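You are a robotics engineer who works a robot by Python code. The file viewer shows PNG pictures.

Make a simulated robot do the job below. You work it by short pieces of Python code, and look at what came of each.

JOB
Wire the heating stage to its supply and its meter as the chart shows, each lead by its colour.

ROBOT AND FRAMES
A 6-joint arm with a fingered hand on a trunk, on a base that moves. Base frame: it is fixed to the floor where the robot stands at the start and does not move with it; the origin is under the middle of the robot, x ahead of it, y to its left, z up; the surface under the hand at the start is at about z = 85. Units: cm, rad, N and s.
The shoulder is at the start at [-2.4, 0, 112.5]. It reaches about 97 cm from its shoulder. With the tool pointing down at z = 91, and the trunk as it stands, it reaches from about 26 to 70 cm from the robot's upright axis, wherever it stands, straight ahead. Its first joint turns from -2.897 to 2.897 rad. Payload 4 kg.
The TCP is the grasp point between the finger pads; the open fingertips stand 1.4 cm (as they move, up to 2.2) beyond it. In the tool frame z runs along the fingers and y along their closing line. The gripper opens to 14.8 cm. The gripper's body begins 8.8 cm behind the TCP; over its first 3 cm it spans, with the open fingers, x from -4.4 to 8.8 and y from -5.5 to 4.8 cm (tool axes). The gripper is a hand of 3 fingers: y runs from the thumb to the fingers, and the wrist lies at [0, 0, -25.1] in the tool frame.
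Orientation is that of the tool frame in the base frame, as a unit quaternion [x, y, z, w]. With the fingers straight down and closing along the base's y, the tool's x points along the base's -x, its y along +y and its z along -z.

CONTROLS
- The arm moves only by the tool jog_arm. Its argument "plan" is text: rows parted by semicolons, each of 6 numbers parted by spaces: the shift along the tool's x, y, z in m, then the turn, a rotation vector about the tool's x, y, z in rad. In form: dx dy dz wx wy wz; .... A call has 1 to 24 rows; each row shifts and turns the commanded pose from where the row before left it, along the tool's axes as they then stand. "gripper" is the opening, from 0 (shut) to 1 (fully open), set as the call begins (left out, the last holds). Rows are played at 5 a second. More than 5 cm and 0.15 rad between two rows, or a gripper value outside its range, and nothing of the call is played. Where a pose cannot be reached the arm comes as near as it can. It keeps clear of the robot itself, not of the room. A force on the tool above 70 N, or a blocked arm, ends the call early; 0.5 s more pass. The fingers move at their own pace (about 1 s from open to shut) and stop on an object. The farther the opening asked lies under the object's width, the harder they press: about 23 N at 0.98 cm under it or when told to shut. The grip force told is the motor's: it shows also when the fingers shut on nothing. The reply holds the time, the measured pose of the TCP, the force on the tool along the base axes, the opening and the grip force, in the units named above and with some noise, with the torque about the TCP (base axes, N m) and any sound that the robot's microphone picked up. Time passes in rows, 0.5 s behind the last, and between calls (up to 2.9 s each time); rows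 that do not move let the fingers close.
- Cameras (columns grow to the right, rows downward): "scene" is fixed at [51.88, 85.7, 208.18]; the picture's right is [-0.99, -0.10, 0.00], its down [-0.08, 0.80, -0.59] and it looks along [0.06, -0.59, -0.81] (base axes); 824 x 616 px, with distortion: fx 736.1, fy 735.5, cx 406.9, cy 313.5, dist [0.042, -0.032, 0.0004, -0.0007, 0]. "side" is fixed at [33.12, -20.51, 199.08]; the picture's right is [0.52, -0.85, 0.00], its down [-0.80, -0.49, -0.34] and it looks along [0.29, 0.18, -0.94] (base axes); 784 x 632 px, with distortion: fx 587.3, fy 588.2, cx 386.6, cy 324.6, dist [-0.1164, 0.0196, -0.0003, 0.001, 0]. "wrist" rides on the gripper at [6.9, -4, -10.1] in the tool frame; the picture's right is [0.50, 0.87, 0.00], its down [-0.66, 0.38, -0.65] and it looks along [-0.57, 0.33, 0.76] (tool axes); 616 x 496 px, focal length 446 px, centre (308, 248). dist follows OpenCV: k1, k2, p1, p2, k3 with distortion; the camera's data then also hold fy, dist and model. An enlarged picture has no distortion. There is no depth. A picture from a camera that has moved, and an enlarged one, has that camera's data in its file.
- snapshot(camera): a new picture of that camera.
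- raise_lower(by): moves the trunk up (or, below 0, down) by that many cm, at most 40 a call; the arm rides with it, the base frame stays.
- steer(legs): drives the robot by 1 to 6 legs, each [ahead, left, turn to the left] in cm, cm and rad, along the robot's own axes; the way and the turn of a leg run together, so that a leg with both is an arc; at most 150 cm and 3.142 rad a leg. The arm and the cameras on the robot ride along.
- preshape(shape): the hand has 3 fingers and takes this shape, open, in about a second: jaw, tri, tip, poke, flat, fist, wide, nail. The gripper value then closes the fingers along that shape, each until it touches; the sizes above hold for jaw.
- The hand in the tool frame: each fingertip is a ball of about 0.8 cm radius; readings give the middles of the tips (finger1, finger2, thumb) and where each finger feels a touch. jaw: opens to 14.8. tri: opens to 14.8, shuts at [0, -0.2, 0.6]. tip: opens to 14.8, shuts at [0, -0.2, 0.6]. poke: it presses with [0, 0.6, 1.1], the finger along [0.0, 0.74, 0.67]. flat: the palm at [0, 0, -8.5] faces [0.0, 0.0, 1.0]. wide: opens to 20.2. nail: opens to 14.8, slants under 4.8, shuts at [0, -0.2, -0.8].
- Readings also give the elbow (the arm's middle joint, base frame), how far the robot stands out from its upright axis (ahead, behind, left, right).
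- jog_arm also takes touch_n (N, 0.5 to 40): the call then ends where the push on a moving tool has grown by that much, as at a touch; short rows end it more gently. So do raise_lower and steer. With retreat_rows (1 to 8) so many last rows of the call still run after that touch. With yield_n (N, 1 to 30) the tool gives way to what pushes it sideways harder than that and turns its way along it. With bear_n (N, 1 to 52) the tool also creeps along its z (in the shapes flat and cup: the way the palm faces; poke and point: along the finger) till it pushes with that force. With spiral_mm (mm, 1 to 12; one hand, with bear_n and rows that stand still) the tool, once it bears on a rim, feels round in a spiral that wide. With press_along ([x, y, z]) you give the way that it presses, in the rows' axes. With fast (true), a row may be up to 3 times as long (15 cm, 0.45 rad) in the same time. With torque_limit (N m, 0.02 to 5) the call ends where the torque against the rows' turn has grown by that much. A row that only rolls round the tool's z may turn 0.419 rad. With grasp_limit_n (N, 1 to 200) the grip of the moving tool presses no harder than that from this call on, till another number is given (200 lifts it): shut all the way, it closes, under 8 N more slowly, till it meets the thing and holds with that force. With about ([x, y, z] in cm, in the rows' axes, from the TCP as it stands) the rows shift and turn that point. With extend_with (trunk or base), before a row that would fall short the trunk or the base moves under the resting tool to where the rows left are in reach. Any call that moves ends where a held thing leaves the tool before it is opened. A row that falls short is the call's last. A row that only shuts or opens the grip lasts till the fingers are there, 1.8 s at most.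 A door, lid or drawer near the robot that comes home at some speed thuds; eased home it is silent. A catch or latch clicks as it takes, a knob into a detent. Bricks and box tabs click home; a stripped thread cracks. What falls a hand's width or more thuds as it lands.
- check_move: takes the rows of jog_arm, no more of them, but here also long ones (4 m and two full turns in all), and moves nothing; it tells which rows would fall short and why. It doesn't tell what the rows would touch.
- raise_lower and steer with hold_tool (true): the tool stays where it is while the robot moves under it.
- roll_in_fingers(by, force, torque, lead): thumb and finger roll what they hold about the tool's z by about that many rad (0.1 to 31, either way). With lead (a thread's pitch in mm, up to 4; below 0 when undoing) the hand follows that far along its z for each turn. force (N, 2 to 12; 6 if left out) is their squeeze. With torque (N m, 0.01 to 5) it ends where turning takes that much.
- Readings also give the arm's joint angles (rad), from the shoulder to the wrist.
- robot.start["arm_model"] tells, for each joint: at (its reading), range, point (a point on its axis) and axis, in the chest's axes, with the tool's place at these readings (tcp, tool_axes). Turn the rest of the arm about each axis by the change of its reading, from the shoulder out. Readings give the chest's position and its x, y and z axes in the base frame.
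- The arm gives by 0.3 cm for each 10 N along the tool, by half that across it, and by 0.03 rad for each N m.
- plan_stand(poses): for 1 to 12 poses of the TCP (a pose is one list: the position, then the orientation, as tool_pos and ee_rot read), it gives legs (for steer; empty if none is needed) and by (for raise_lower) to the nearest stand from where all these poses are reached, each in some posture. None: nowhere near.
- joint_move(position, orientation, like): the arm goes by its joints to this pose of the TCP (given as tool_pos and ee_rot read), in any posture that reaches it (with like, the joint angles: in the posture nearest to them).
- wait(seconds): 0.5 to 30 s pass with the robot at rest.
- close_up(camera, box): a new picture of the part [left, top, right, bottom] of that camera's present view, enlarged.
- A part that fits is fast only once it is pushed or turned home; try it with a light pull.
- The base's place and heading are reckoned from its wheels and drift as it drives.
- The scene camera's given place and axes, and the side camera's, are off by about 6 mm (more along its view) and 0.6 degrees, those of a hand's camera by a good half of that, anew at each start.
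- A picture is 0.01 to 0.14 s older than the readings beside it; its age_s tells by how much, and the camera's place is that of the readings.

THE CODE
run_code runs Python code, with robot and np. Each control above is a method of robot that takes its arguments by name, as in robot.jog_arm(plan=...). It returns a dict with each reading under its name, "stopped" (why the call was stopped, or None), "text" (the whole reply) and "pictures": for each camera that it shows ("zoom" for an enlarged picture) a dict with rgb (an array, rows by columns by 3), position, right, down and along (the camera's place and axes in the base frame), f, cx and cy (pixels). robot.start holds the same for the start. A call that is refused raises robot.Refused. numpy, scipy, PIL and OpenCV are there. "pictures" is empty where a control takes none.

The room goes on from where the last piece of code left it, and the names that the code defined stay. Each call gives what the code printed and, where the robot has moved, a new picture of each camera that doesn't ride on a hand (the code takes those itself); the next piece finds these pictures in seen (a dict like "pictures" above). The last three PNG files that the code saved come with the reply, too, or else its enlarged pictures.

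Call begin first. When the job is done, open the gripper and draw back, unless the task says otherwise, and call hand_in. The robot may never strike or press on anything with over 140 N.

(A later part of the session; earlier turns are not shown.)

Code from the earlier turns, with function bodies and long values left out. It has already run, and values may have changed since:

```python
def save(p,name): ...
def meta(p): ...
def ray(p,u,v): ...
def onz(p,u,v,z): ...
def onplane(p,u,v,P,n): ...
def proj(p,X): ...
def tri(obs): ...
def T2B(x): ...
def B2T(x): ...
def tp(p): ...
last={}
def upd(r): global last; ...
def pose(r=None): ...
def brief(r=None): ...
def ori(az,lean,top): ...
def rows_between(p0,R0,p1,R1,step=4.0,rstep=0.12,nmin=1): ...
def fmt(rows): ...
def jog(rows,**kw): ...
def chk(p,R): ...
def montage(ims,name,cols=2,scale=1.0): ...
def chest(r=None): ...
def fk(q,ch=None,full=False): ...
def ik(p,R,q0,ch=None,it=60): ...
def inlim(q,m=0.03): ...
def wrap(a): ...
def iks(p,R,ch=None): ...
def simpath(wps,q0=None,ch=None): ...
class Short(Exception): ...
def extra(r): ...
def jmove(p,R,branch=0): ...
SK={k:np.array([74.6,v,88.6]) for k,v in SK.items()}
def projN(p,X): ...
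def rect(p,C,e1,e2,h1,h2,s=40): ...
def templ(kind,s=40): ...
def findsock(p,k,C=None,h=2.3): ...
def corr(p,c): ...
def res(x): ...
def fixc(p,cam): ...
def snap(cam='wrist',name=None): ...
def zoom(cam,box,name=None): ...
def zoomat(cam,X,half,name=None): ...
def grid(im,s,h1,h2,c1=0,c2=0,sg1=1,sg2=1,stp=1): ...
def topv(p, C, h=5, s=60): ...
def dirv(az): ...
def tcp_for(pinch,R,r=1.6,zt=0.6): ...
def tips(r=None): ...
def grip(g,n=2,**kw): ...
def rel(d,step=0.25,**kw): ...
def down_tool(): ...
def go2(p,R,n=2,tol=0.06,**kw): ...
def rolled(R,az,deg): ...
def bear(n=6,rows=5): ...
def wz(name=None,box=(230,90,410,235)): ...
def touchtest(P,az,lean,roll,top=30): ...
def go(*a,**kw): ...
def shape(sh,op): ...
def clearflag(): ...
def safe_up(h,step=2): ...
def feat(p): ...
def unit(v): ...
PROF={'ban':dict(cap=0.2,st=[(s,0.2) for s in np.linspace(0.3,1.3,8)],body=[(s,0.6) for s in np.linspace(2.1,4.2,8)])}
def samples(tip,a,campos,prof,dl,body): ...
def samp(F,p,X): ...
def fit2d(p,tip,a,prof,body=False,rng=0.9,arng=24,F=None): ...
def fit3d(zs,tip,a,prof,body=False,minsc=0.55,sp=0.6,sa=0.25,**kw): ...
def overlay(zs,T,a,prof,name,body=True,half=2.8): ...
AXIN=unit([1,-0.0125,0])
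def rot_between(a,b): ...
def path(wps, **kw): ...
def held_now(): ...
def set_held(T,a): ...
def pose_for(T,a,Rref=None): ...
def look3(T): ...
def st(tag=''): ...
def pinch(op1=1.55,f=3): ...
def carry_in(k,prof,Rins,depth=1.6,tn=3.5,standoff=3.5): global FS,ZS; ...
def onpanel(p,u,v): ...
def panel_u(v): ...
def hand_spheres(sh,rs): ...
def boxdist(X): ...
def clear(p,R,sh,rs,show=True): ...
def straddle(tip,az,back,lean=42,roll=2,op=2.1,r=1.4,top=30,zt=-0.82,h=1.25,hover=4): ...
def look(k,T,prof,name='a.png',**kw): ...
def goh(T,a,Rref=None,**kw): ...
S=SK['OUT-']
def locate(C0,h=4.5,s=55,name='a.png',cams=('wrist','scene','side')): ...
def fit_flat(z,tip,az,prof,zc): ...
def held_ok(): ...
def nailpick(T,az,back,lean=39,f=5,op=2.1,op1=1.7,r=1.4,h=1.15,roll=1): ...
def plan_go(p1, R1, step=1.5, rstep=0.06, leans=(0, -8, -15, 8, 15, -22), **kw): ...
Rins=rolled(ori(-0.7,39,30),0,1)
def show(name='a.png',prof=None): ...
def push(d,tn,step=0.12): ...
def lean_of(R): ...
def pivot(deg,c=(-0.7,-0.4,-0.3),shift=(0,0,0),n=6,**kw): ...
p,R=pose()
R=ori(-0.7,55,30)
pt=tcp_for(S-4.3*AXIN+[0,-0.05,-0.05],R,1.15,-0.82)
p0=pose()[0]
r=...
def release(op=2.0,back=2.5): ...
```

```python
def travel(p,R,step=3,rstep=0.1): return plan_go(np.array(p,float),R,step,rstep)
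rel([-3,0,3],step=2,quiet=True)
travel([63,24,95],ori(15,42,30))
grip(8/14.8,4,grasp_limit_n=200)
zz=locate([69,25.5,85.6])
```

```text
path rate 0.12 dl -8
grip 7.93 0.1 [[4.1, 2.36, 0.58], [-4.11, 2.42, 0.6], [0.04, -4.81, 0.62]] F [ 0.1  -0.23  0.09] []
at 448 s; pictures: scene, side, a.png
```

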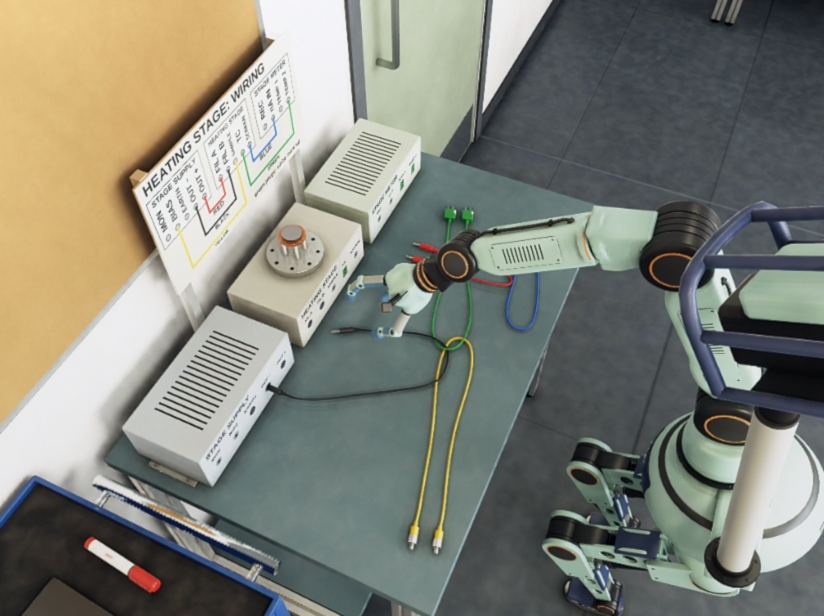

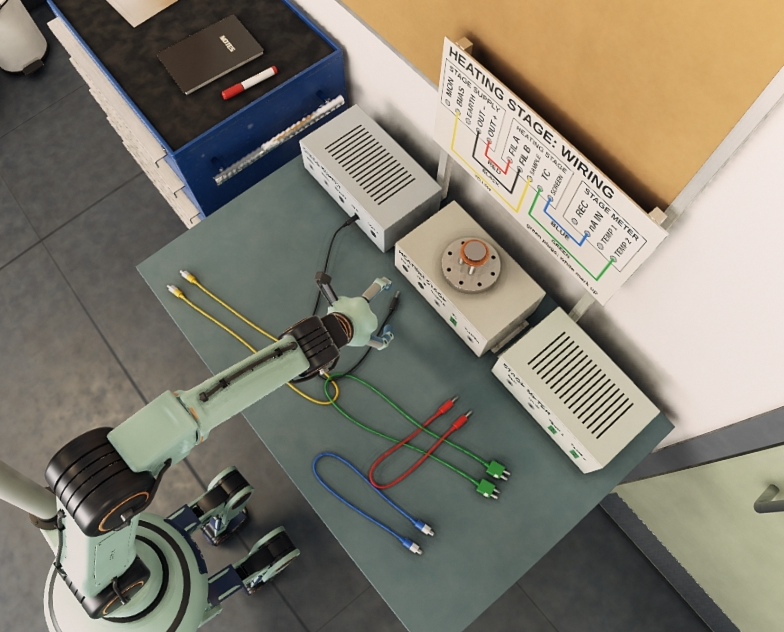

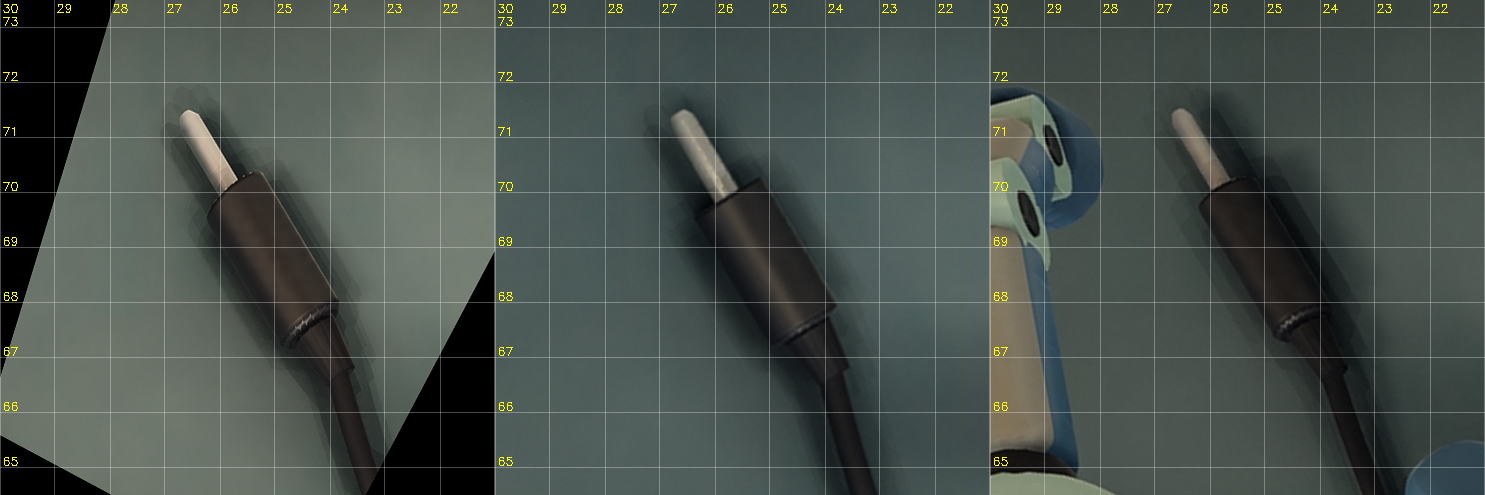

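```python
r=upd(robot.raise_lower(by=-8,hold_tool=True)); print(r['stopped'],r['stands out'],r['joint angles'],pose()[0],chest()[0])
for v in [-21,-9,8,13,23,28,39,55]:
    print(v,iks([71,v,89.2],ori(0,42,30))[1],iks([71,v,89.2],ori(0,56,30))[1])
z=zoomat('wrist',[69,25.5,85.6],5)
T,az=fit_flat(z,[71.47,26.65],31,PROF['ban'],85.6)
def align(k,prof,Rins,so=3.4,n=2):
    S=SK[k]
    plan_go(*pose_for(S-so*AXIN,AXIN,Rins),still=1); held_ok()
    for i in range(n):
        T2,a2,ng=look(k,held_now()[0],prof,'b.png')
        if ng<2: raise Short('pin not seen well')
        set_held(T2,a2)
        if i<n-1: goh(S-(so-0.1)*AXIN,AXIN,step=1,rstep=0.05,still=1,quiet=True); held_ok()
    goh(S-0.9*AXIN,AXIN,step=0.8,rstep=0.05,still=1,quiet=True); print(held_now()[0]-S)
    goh(S-0.45*AXIN,AXIN,step=0.2,rstep=0.05,still=1,quiet=True); print(held_now()[0]-S); st(); held_ok()
    show('a.png',prof)
grip(2.1/14.8,5)
nailpick(T,az,4.05)
S=SK['FILB']; align('FILB',PROF['ban'],Rins)
```

```text
None [67.9, 31.1, 35.9, 26.0] [-0.07, 0.054, 0.0, 1.62, 0.229, 0.513, 0.695] [63.   23.98 95.13] [-4.48 16.88 87.89]
-21 (array([0.66, 0.76, 0.  , 0.66, 0.66, 0.97, 0.23]), True) (array([ 0.69,  0.63,  0.  ,  1.05,  1.16,  0.71, -0.27]), True)
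-9 (array([0.49, 0.49, 0.  , 1.13, 0.63, 0.71, 0.25]), True) (array([ 0.51,  0.42,  0.  ,  1.4 ,  1.28,  0.5 , -0.39]), True)
8 (array([0.18, 0.31, 0.  , 1.39, 0.32, 0.49, 0.66]), True) (array([ 0.19,  0.26,  0.  ,  1.63,  1.36,  0.18, -0.37]), True)
13 (array([0.08, 0.3 , 0.  , 1.42, 0.15, 0.46, 0.87]), True) (array([ 0.09,  0.24,  0.  ,  1.66,  1.24,  0.08, -0.22]), True)
23 (array([-0.12,  0.3 ,  0.  ,  1.41, -0.23,  0.47,  1.32]), True) (array([-0.13,  0.24,  0.  ,  1.65, -1.32,  0.13,  2.42]), True)
28 (array([-0.22,  0.33,  0.  ,  1.37, -0.38,  0.51,  1.51]), True) (array([-0.23,  0.27,  0.  ,  1.61, -1.37,  0.23,  2.49]), True)
39 (array([-0.42,  0.43,  0.  ,  1.21, -0.6 ,  0.65,  1.79]), True) (array([-0.44,  0.37,  0.  ,  1.47, -1.31,  0.43,  2.5 ]), True)
55 (array([-0.66,  0.76,  0.  ,  0.65, -0.66,  0.98,  1.87]), True) (array([-0.69,  0.63,  0.  ,  1.04, -1.15,  0.71,  2.36]), True)
flat [71.45 26.63 85.6 ] az 30.6 score 0.89
grip 2.12 0.1 [[1.64, 0.86, -0.74], [-1.59, 0.87, -0.96], [0.07, -1.8, -0.78]] F [-0.05  0.    0.05] []
clear box 3.06 f11 table -0.12 f20
go2 err [-0.07  0.05 -0.02] ang 0.009 F [-0.35 -0.22  1.1 ] []
STOP stopped in row 12: the force on the tool changed by as much as was asked; the commanded pose now lies on the row's line, as far along as the tool got
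[[69.74 25.59  2.82]
 [68.81 23.11  1.24]
 [67.12 25.84  1.2 ]] ['touch: [-, [-3.79, 1.67, -0.82], -]']
bear [68.83 25.   85.97] [[1.44, 0.77, -0.77], [-1.48, 0.83, -0.79], [-0.01, -1.69, -0.8]] [87.59 86.02 86.08] [-0.58 -0.08  3.91] 0.0 ['touch: [-, [-3.67, 1.7, -0.85], [-0.53, -4.02, -0.76]]']
grip 0.81 4.7 [[0.59, 0.31, -1.05], [-1.08, 0.83, -0.8], [-0.01, -1.33, -0.8]] F [-0.28 -0.45  4.09] ['touch: [[0.1, 0.02, -0.35], [-0.9, 0.28, -0.14], [-0.5, -0.82, -0.15]]']
lifted t 463.3 tip [71.31 26.73 88.94] op 0.76 3.4 F [1.26 0.   0.1 ] [[0.25, 0.16, -0.09], [-0.9, 0.18, -0.11], [-0.45, -0.71, -0.01]] None
[[0.71, 0.47, -0.9], [-1.14, 0.78, -0.73], [-0.01, -1.33, -0.8]]
path rate 0.07 dl 0
wrist shift [-0.04  0.   -0.03] score 0.93
fit [('wrist', np.float32(0.9), 0.0, -0.2), ('scene', np.float32(0.57), 0.01, 0.9), ('side', np.float32(0.08), 0.9, -33.0)] tip [71.65 23.74 88.58] az 4.7 el -4.9
wrist shift [-0.05 -0.01 -0.04] score 0.93
fit [('wrist', np.float32(0.91), 0.01, 0.1), ('scene', np.float32(0.79), 0.02, -0.6), ('side', np.float32(0.4), 0.04, -12.4)] tip [71.51 23.58 88.92] az 0.6 el 1.6
[-0.95 -0.17 -0.2 ]
[-0.58  0.03  0.06]
 t 468.8 tip [74.19 23.54 88.94] op 0.76 3.9 F [ 0.95 -0.32  0.4 ] [[0.28, 0.26, -0.18], [-0.85, 0.17, -0.24], [-0.5, -0.85, -0.18]] None
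at 469 s; pictures: scene, side, b.png, a.png
```

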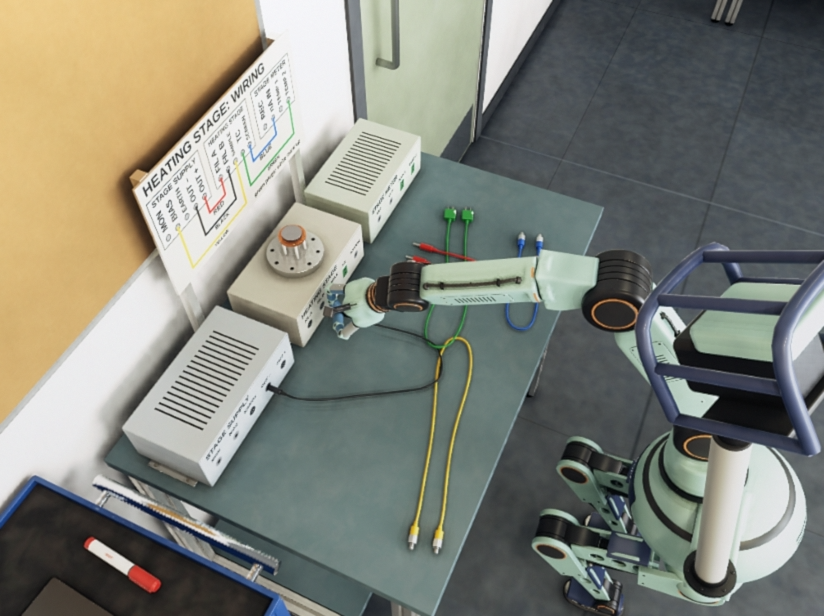

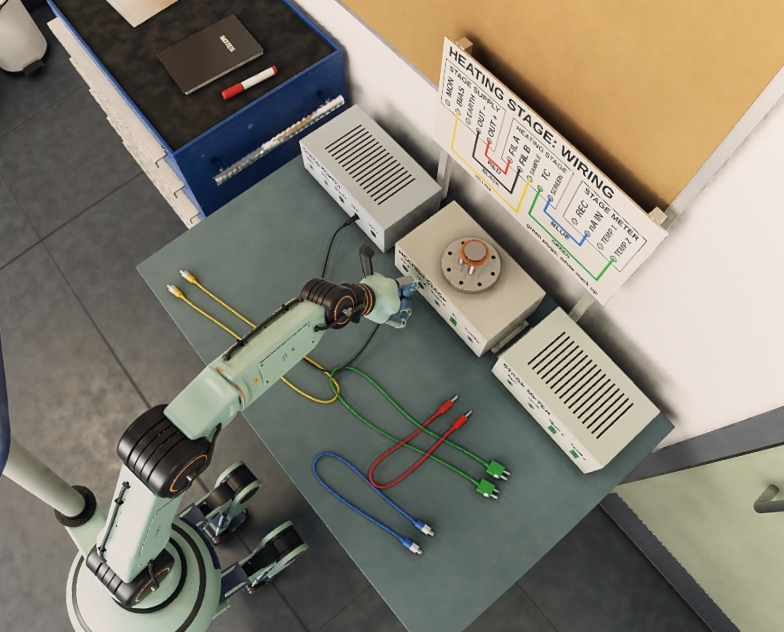

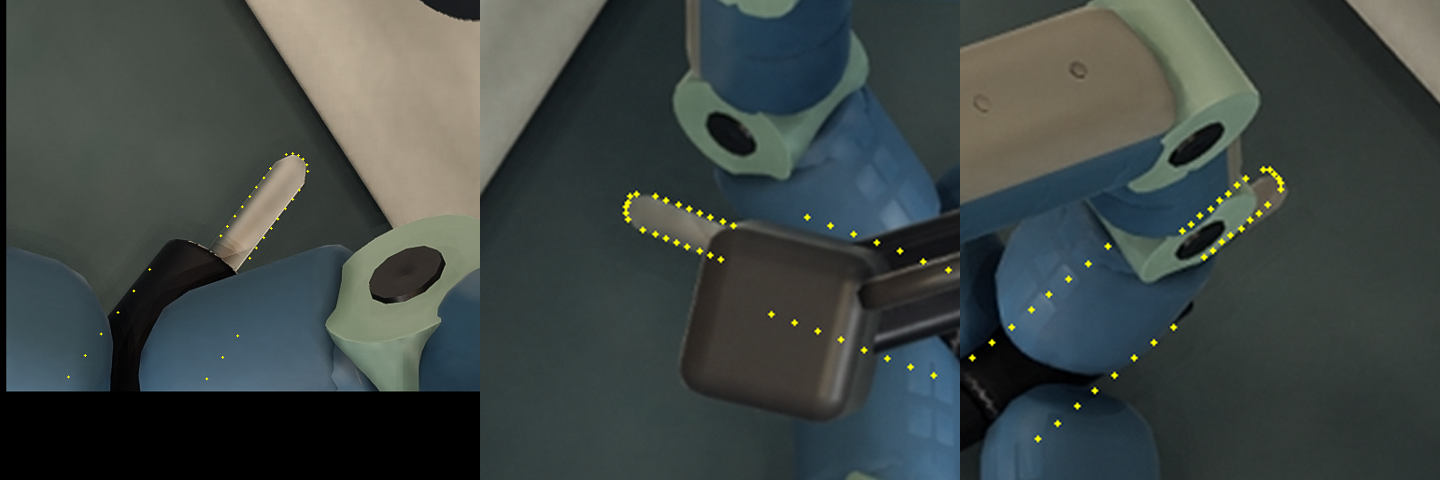

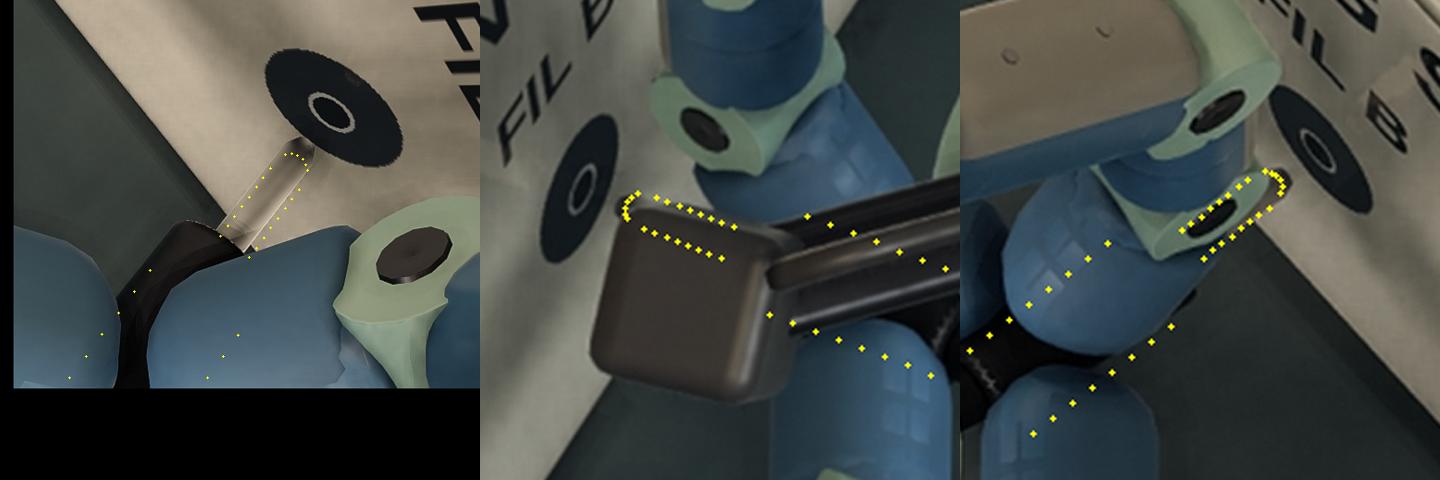

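```python
push(1.2,3); print(held_now()[0]-S,extra(last))
Z=show('b.png')
```

```text
push t 471.5 tip [75.31 23.47 89.05] op 0.83 3.7 F [-0.32 -0.95  0.  ] [[0.15, 0.27, -0.12], [-0.99, 0.12, -0.22], [-0.57, -0.81, -0.19]] stopped in row 11: the force on the tool changed by as much as was asked; the commanded pose now lies on the row's line, as far along as the tool got
[ 0.54 -0.04  0.17] ['touch: [[0.15, 0.27, -0.12], [-0.99, 0.12, -0.22], [-0.57, -0.81, -0.19]]', "stopped in row 11: the force on the tool changed by as much as was asked; the commanded pose now lies on the row's line, as far along as the tool got"]
at 472 s; pictures: scene, side, b.png
```

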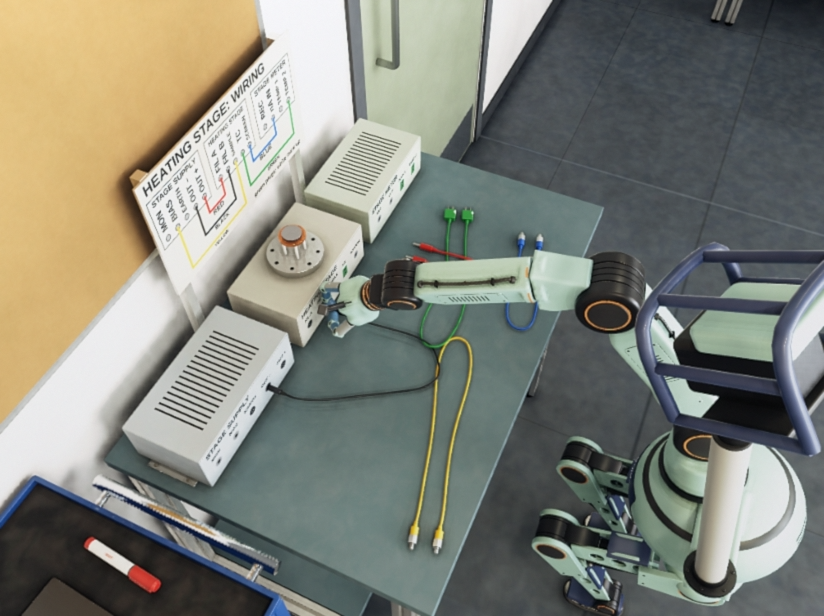

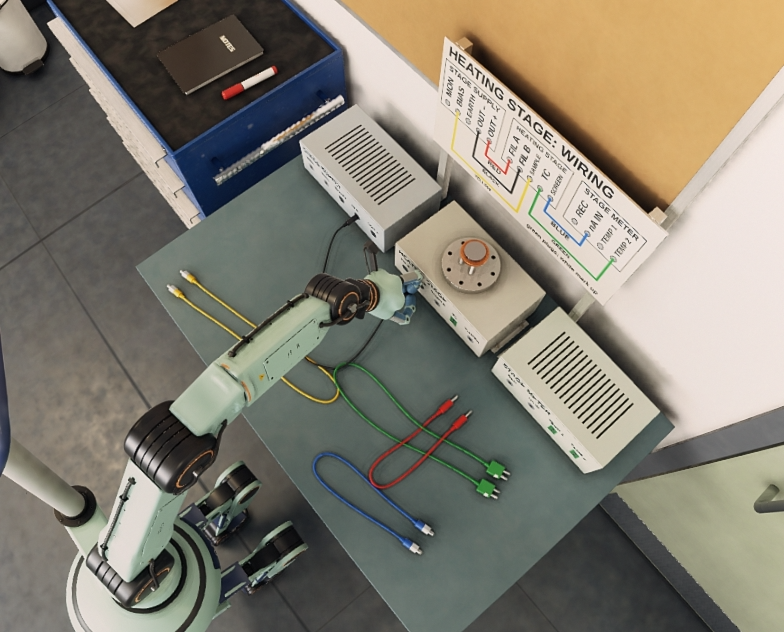

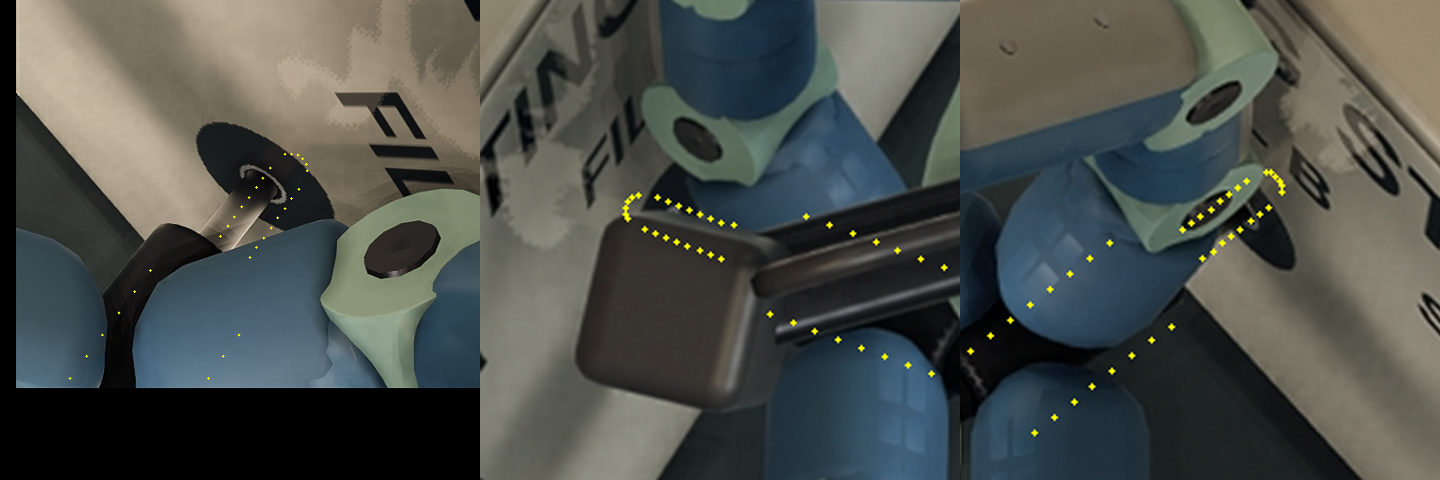

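```python
def seat1(S,extra_d=0.45,target=56):
    p,R=pose(); e=held_now()[0]-S; e-=AXIN*(e@AXIN)
    r=jog(rows_between(p,R,p+extra_d*AXIN-0.6*e,R,0.08),touch_n=8); st('deeper')
    pivot(target-lean_of(pose()[1]),n=12); st('pivoted'); print(last['fingertips'])
    b,_=clear(*pose(),'nail',1.6); assert b>-0.2
    p,R=pose()
    r=jog(rows_between(p,R,p-0.9*AXIN,R,0.3)+[np.zeros(6)]*2,gripper=1.7/14.8); print(r['stopped'],r['opening'],r.get('touch'),B2T(r['mean force']))
    set_held(S+0.7*AXIN,AXIN); show('a.png'); print(tips()-S)
seat1(S)
```

```text
deeper t 473.1 tip [75.57 23.63 89.  ] op 0.82 5.2 F [-4.33 -0.29  0.8 ] [[0.08, 0.16, -0.22], [-1.0, 0.06, -0.18], [-0.55, -0.93, -0.17]] None
pivot True [-0.18  0.29  0.    1.57 -1.26  0.26  2.47] lean 55.94772188288791
pivoted t 475.8 tip [75.54 23.56 89.8 ] op 0.79 3.0 F [-0.79 -0.48 -0.9 ] [None, [-0.98, 0.15, -0.3], [-0.48, -0.78, -0.3]] None
[[0.58, 0.3, -1.01], [-1.14, 0.89, -0.79], [-0.01, -1.33, -0.8]]
clear box 0.61 f10 table 2.70 f20
None 1.72 None [0.13 0.24 0.  ]
[[-3.13  0.24  2.29]
 [-4.82 -0.9   0.15]
 [-4.32  1.96  0.3 ]]
at 477 s; pictures: scene, side, a.png
```

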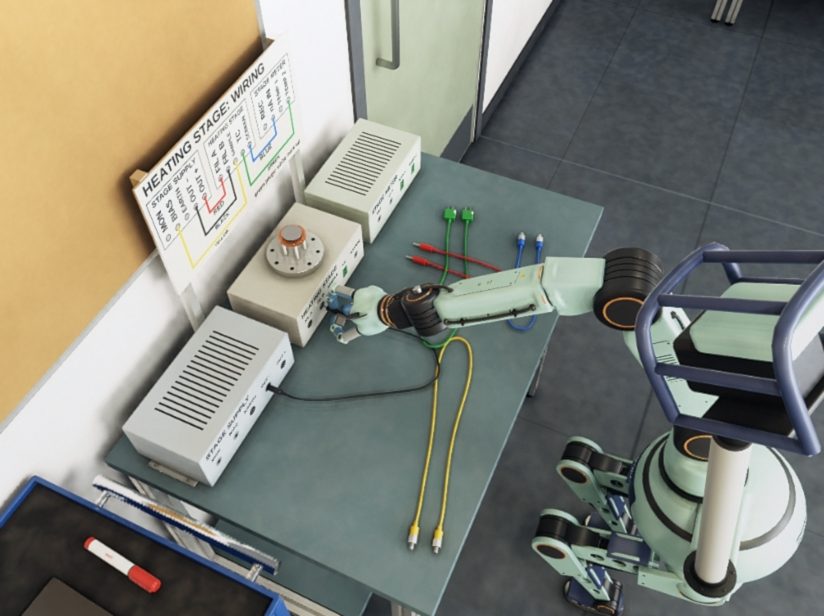

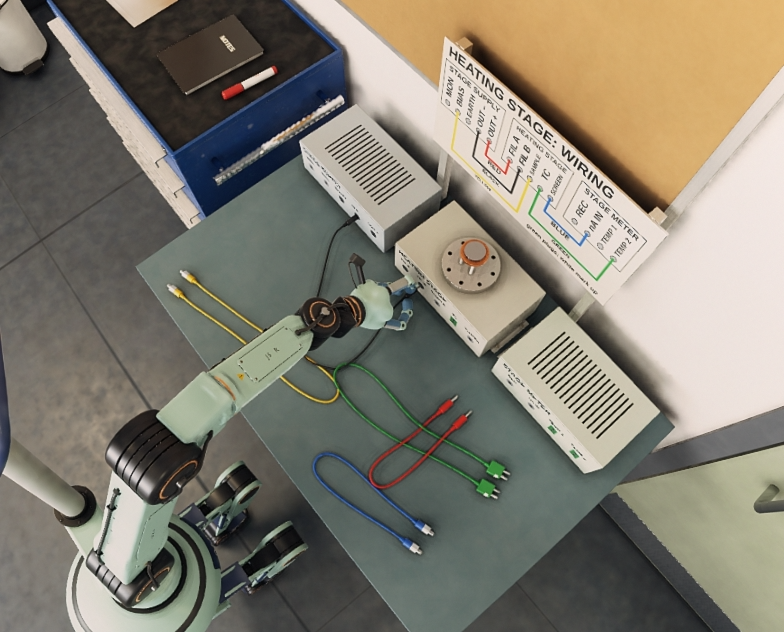

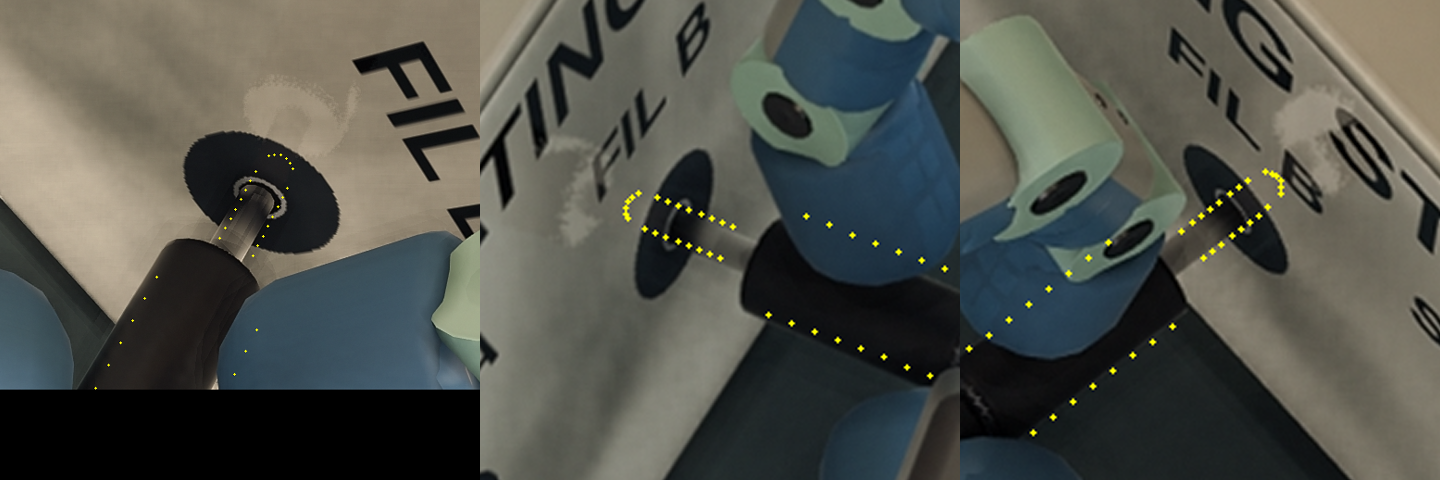

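```python
def seat2(S,back=4.35,lean=54,r=1.15,f=12,fmax=19,pinlen=1.75,prof=None,az=-2):
    R=ori(az,lean,30)
    pt=tcp_for(S-back*AXIN+[0,0,-0.05],R,r,-0.82)
    go2(pt,R,step=0.4,rstep=0.02)
    grip(0,6,grasp_limit_n=f); print(tips()-S); held_ok()
    p0=pose()[0]
    for i in range(8):
        p,R=pose(); rr=jog(rows_between(p,R,p+(0.5 if i<2 else 0.3)*AXIN,R,0.1)+[np.zeros(6)]*3,touch_n=16)
        F=B2T(rr.get('mean force',rr['force'])); print(pose()[0]-p0,F,rr['opening'],extra(rr)[1:])
        if F[0]<-fmax: break
    print(tips()-S)
    release()
    set_held(S+pinlen*AXIN,AXIN); show('a.png',prof)
seat2(S)
```

```text
go2 err [-0.03  0.06 -0.09] ang 0.008 F [-0.47 -0.16 -0.1 ] []
grip 0.87 8.2 [[0.98, 0.54, -1.09], [-1.1, 0.63, -0.78], [0.08, -1.16, -0.72]] F [-1.1   0.    0.29] ['touch: [[0.49, 0.2, -0.19], [-0.7, 0.15, -0.29], [-0.13, -0.73, -0.28]]']
[[-3.63  0.16  1.4 ]
 [-4.46 -0.93 -0.2 ]
 [-4.25  1.2  -0.14]]
[ 0.46 -0.07  0.13] [-3.76  0.76  1.22] 0.88 []
[ 0.75 -0.2   0.19] [-8.77  0.68  1.76] 0.94 []
[ 1.22 -0.25  0.3 ] [-8.73  0.87  0.7 ] 0.99 []
[ 1.35 -0.11  0.31] [-10.21   1.2    1.54] 1.02 ['heard: snap']
[ 1.43 -0.17  0.34] [-16.29  -0.8    1.2 ] 1.13 []
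[ 1.66 -0.17  0.24] [-21.82  -0.33   0.77] 1.26 []
[[-2.2   0.06  1.56]
 [-3.03 -1.03  0.08]
 [-2.82  1.1   0.08]]
at 495 s; pictures: scene, side, a.png
```

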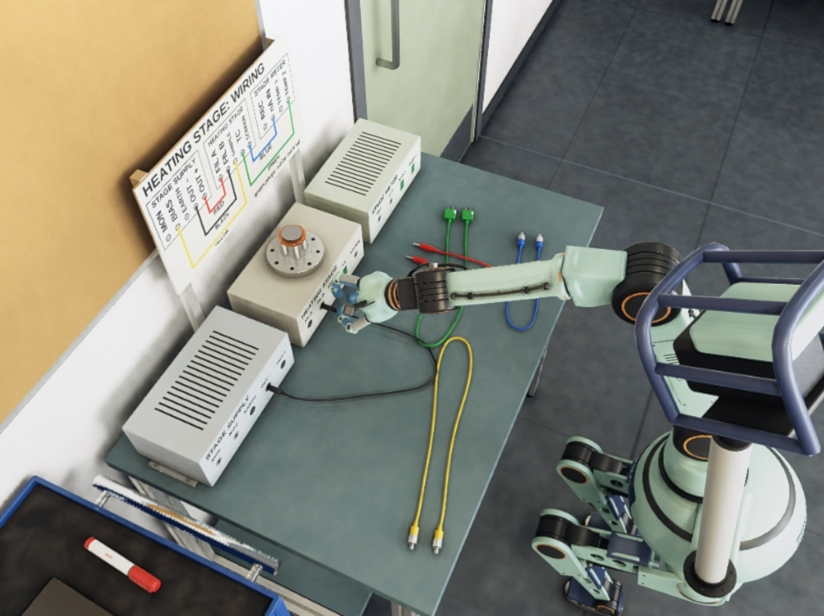

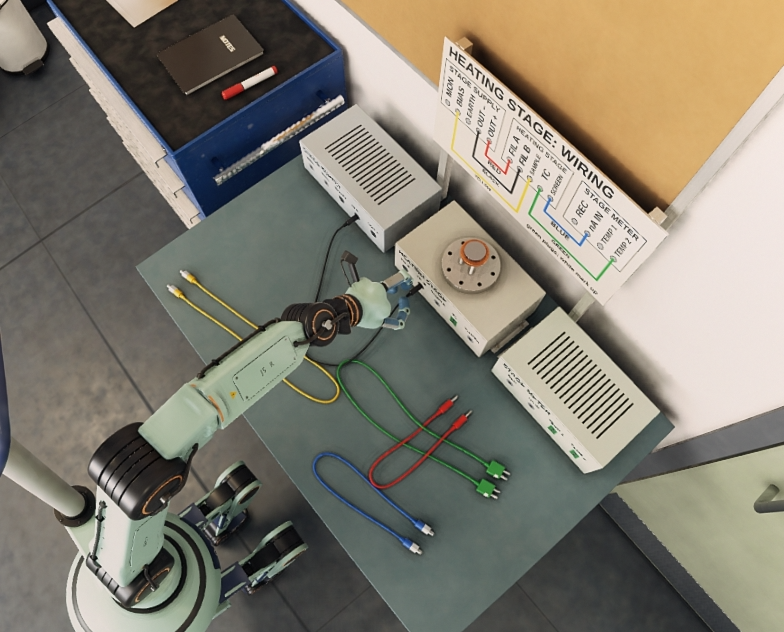

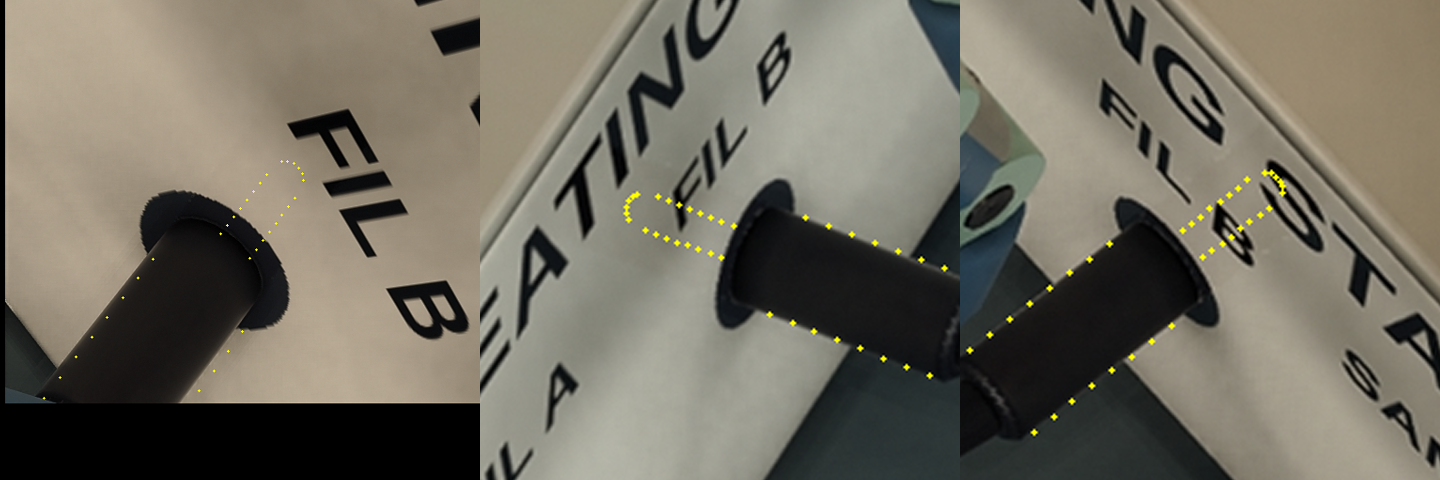

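```python
SOUNDS=[]
def upd(r):
    global last
    if 'tool_pos' in r: last=r
    for l in r['text'].split('\n'):
        if l.startswith('heard'): SOUNDS.append((r.get('t'),l)); print('   >>>',r.get('t'),l)
    return r
rel([-3,0,4],step=2,quiet=True)
travel([58,-2,98],ori(0,42,30))
a=zoomat('side',[52,24,85.4],12); b=zoomat('scene',[52,24,85.4],12)
montage([a,b],'a.png')
def depthview(ks,name,cam='side'):
    ims=[]
    for k in ks:
        z=zoomat(cam,SK[k],10); f=SK[k]
        ims.append(grid(rect(z,f-1.8*AXIN,[0,-1,0],-AXIN,2.2,3,80),80,2.2,3,0,1.8,1,1,0.5))
    montage(ims,name,5)
depthview(['OUT-','FILB'],'b.png')
```

```text
path rate 0.09 dl 0
at 499 s; pictures: scene, side, a.png, b.png
```

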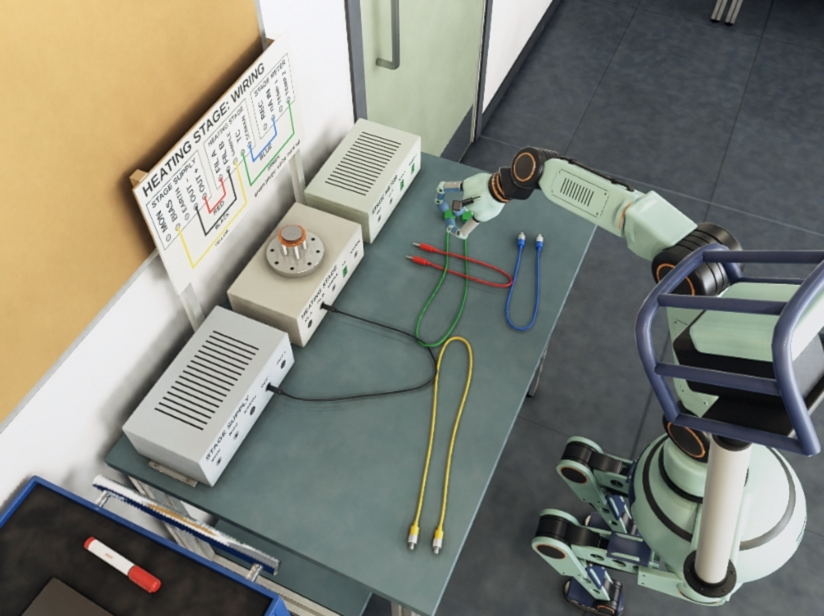

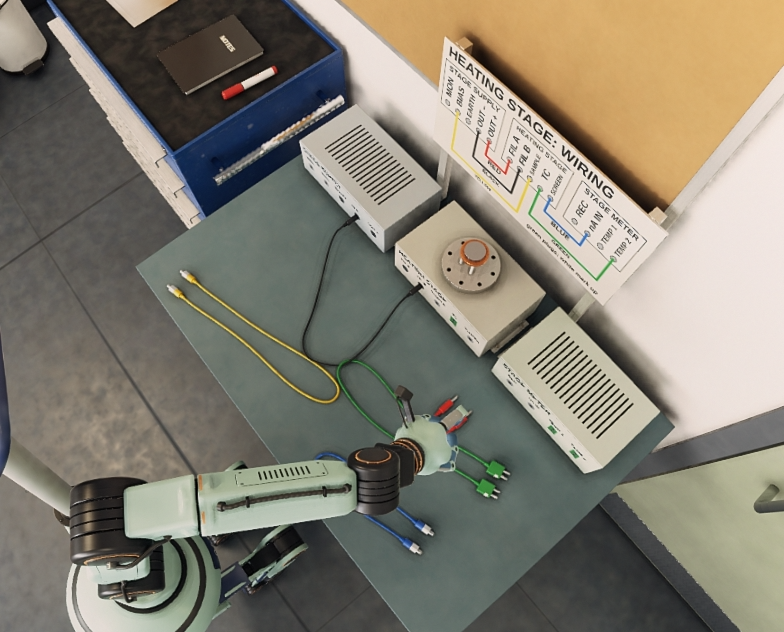

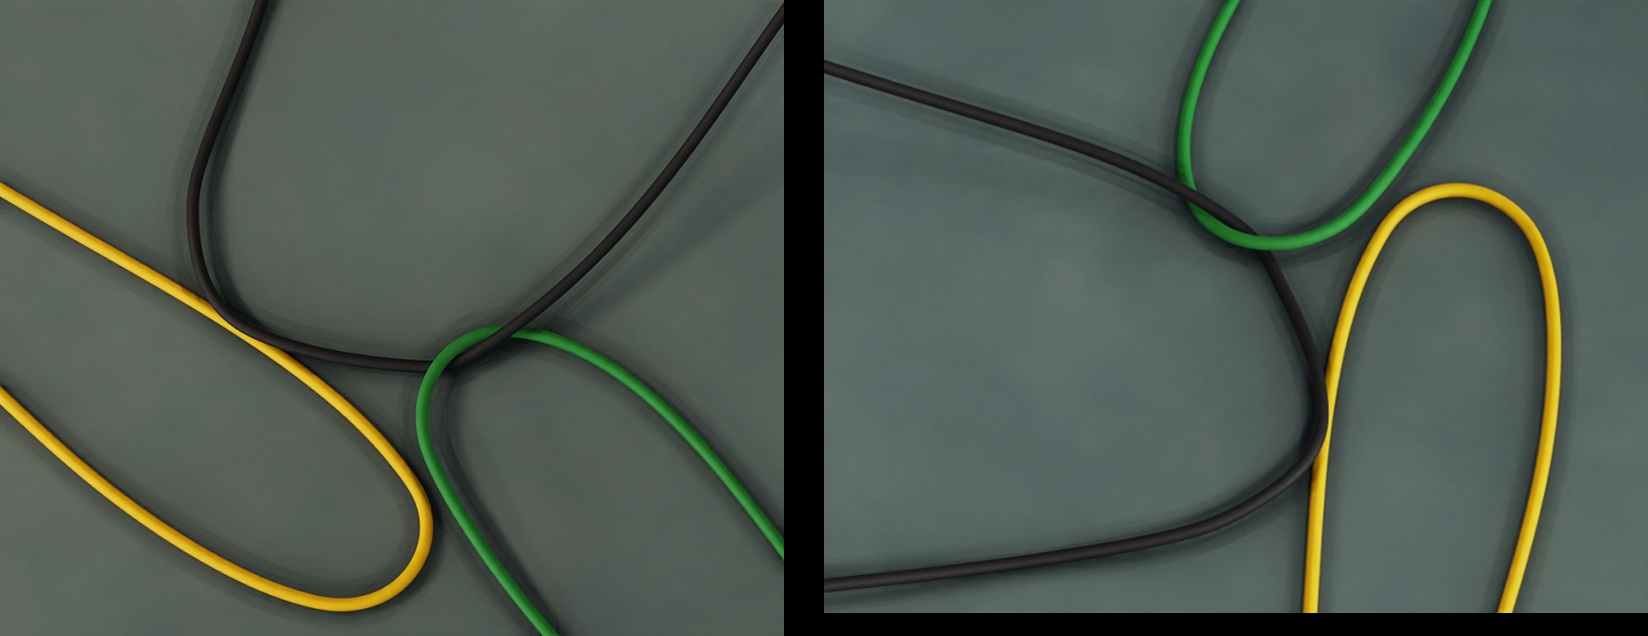

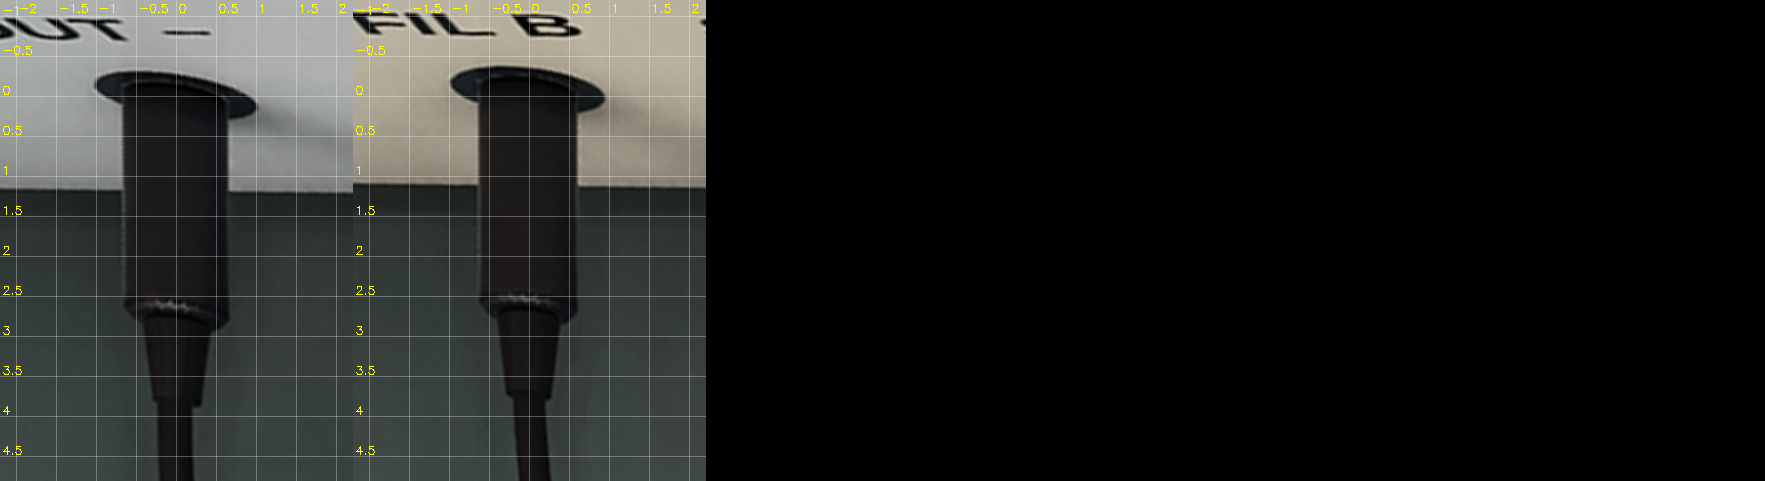

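```python
shape('tip',9)
z=zoomat('wrist',[63.5,0,85.6],6)
T,az=fit_flat(z,[65.93,-2.0],2,PROF['ban'],85.6)
save({'rgb':topv(z,[62,0,85.6],6,60)},'a.png')
grip(2.0/14.8,5)
pin,R=straddle(T,az,3.2,lean=45,roll=4,op=2.0,zt=0.6,h=0.85)
R2=rolled(ori(-50,45,30),-50,4); p2=tcp_for([49.5,-8,87.5],R2)
print(simpath([(pose()[0]+[0,0,2],R),(p2,R2)])[0])
b=zoomat('scene',pin,8,'b.png')
```

```text
grip 9.09 0.1 [[4.43, 2.62, 0.59], [-4.56, 2.7, 0.6], [0.08, -5.37, 0.66]] F [-0.09 -0.    0.12] []
flat [65.85 -2.02 85.6 ] az 2.9 score 0.79
grip 1.88 0.0 [[1.4, 0.93, 0.65], [-1.65, 0.9, 0.6], [0.03, -1.8, 0.61]] F [ 0.08  0.08 -0.18] []
clear box 8.92 f10 table -0.19 f20
go2 err [-0.15  0.05 -0.02] ang 0.008 F [0.41 0.03 0.2 ] []
STOP stopped in row 10: the force on the tool changed by as much as was asked; the commanded pose now lies on the row's line, as far along as the tool got
[[64.43 -2.27  2.73]
 [62.68 -3.63  0.92]
 [62.51 -0.57  1.07]] ['touch: [-, [-2.23, 0.76, 1.16], -]']
True
at 511 s; pictures: scene, side, a.png, b.png
```

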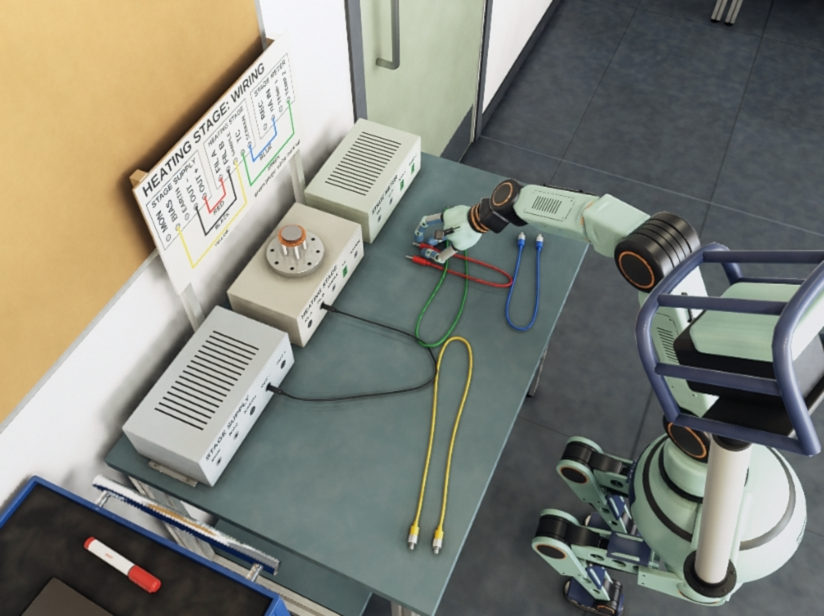

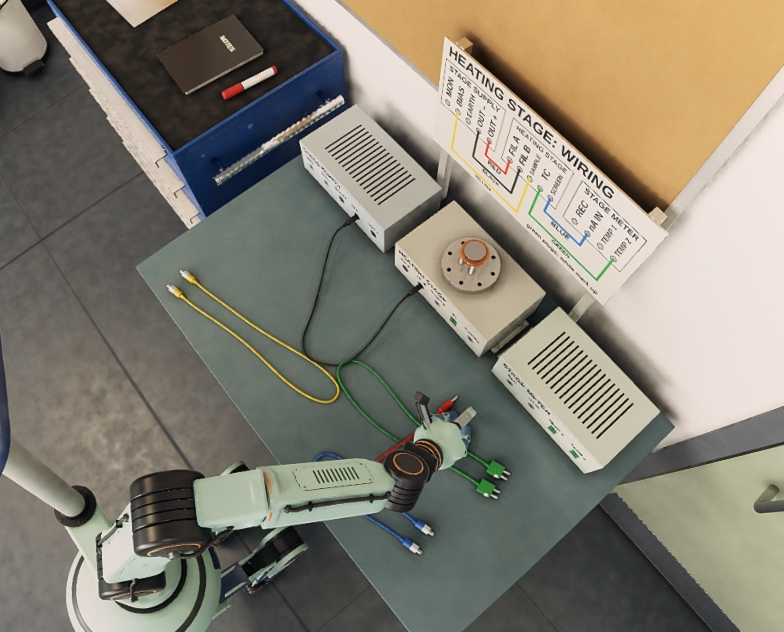

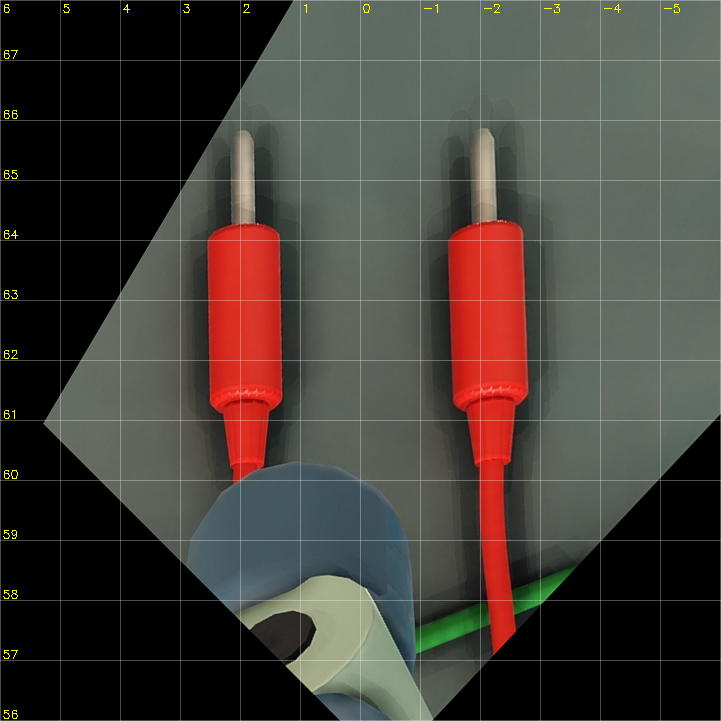

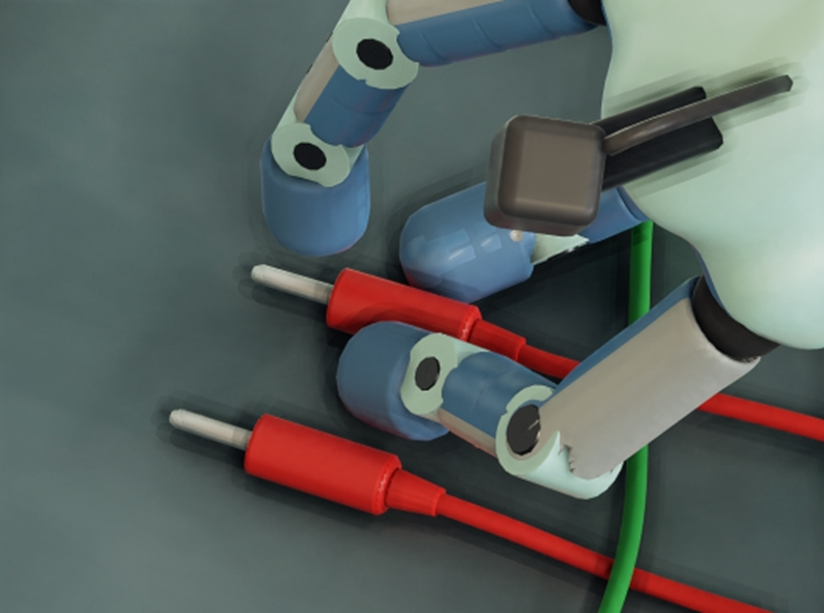

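```python
jog([np.zeros(6)]*4,gripper=1.55/14.8); bear(9,7); grip(0,3,grasp_limit_n=3.5)
p,R=pose()
try:
    path([(p+[0,0,2.4],R,0.8,1),(p2+[0,0,0.3],R2,2.2,0.12),(p2+[0,0,-1.3],R2,0.8,1)]); print(last.get('touch'),tips()[:,2])
except Short as e: print('short',e)
grip(3/14.8,3,grasp_limit_n=200); safe_up(8)
```

```text
bear [62.8  -2.08 86.78] [[1.2, 0.67, 0.46], [-1.04, 0.85, 0.5], [-0.01, -1.31, 0.44]] [87.43 86.01 86.08] [0.31 1.53 6.77] 0.7 ['touch: [-, [-1.39, 0.41, 0.79], [-0.47, -1.32, 1.3]]']
grip 1.47 3.6 [[0.77, 0.5, 0.34], [-0.99, 0.78, 0.56], [-0.01, -1.43, 0.32]] F [0.24 1.95 9.06] ['touch: [-, [-1.1, 0.31, 0.68], [-0.43, -1.05, 1.03]]']
[None, [-0.89, 0.08, 0.72], [-0.41, -0.95, 0.73]] [87.12 85.87 85.99]
grip 2.68 0.1 [[1.0, 0.66, 0.21], [-1.08, 0.7, 0.23], [0.01, -1.73, 0.33]] F [ 0.48 -0.11  3.47] ['touch: [-, -, [-0.52, -1.32, 0.81]]']
at 521 s; pictures: scene, side
```

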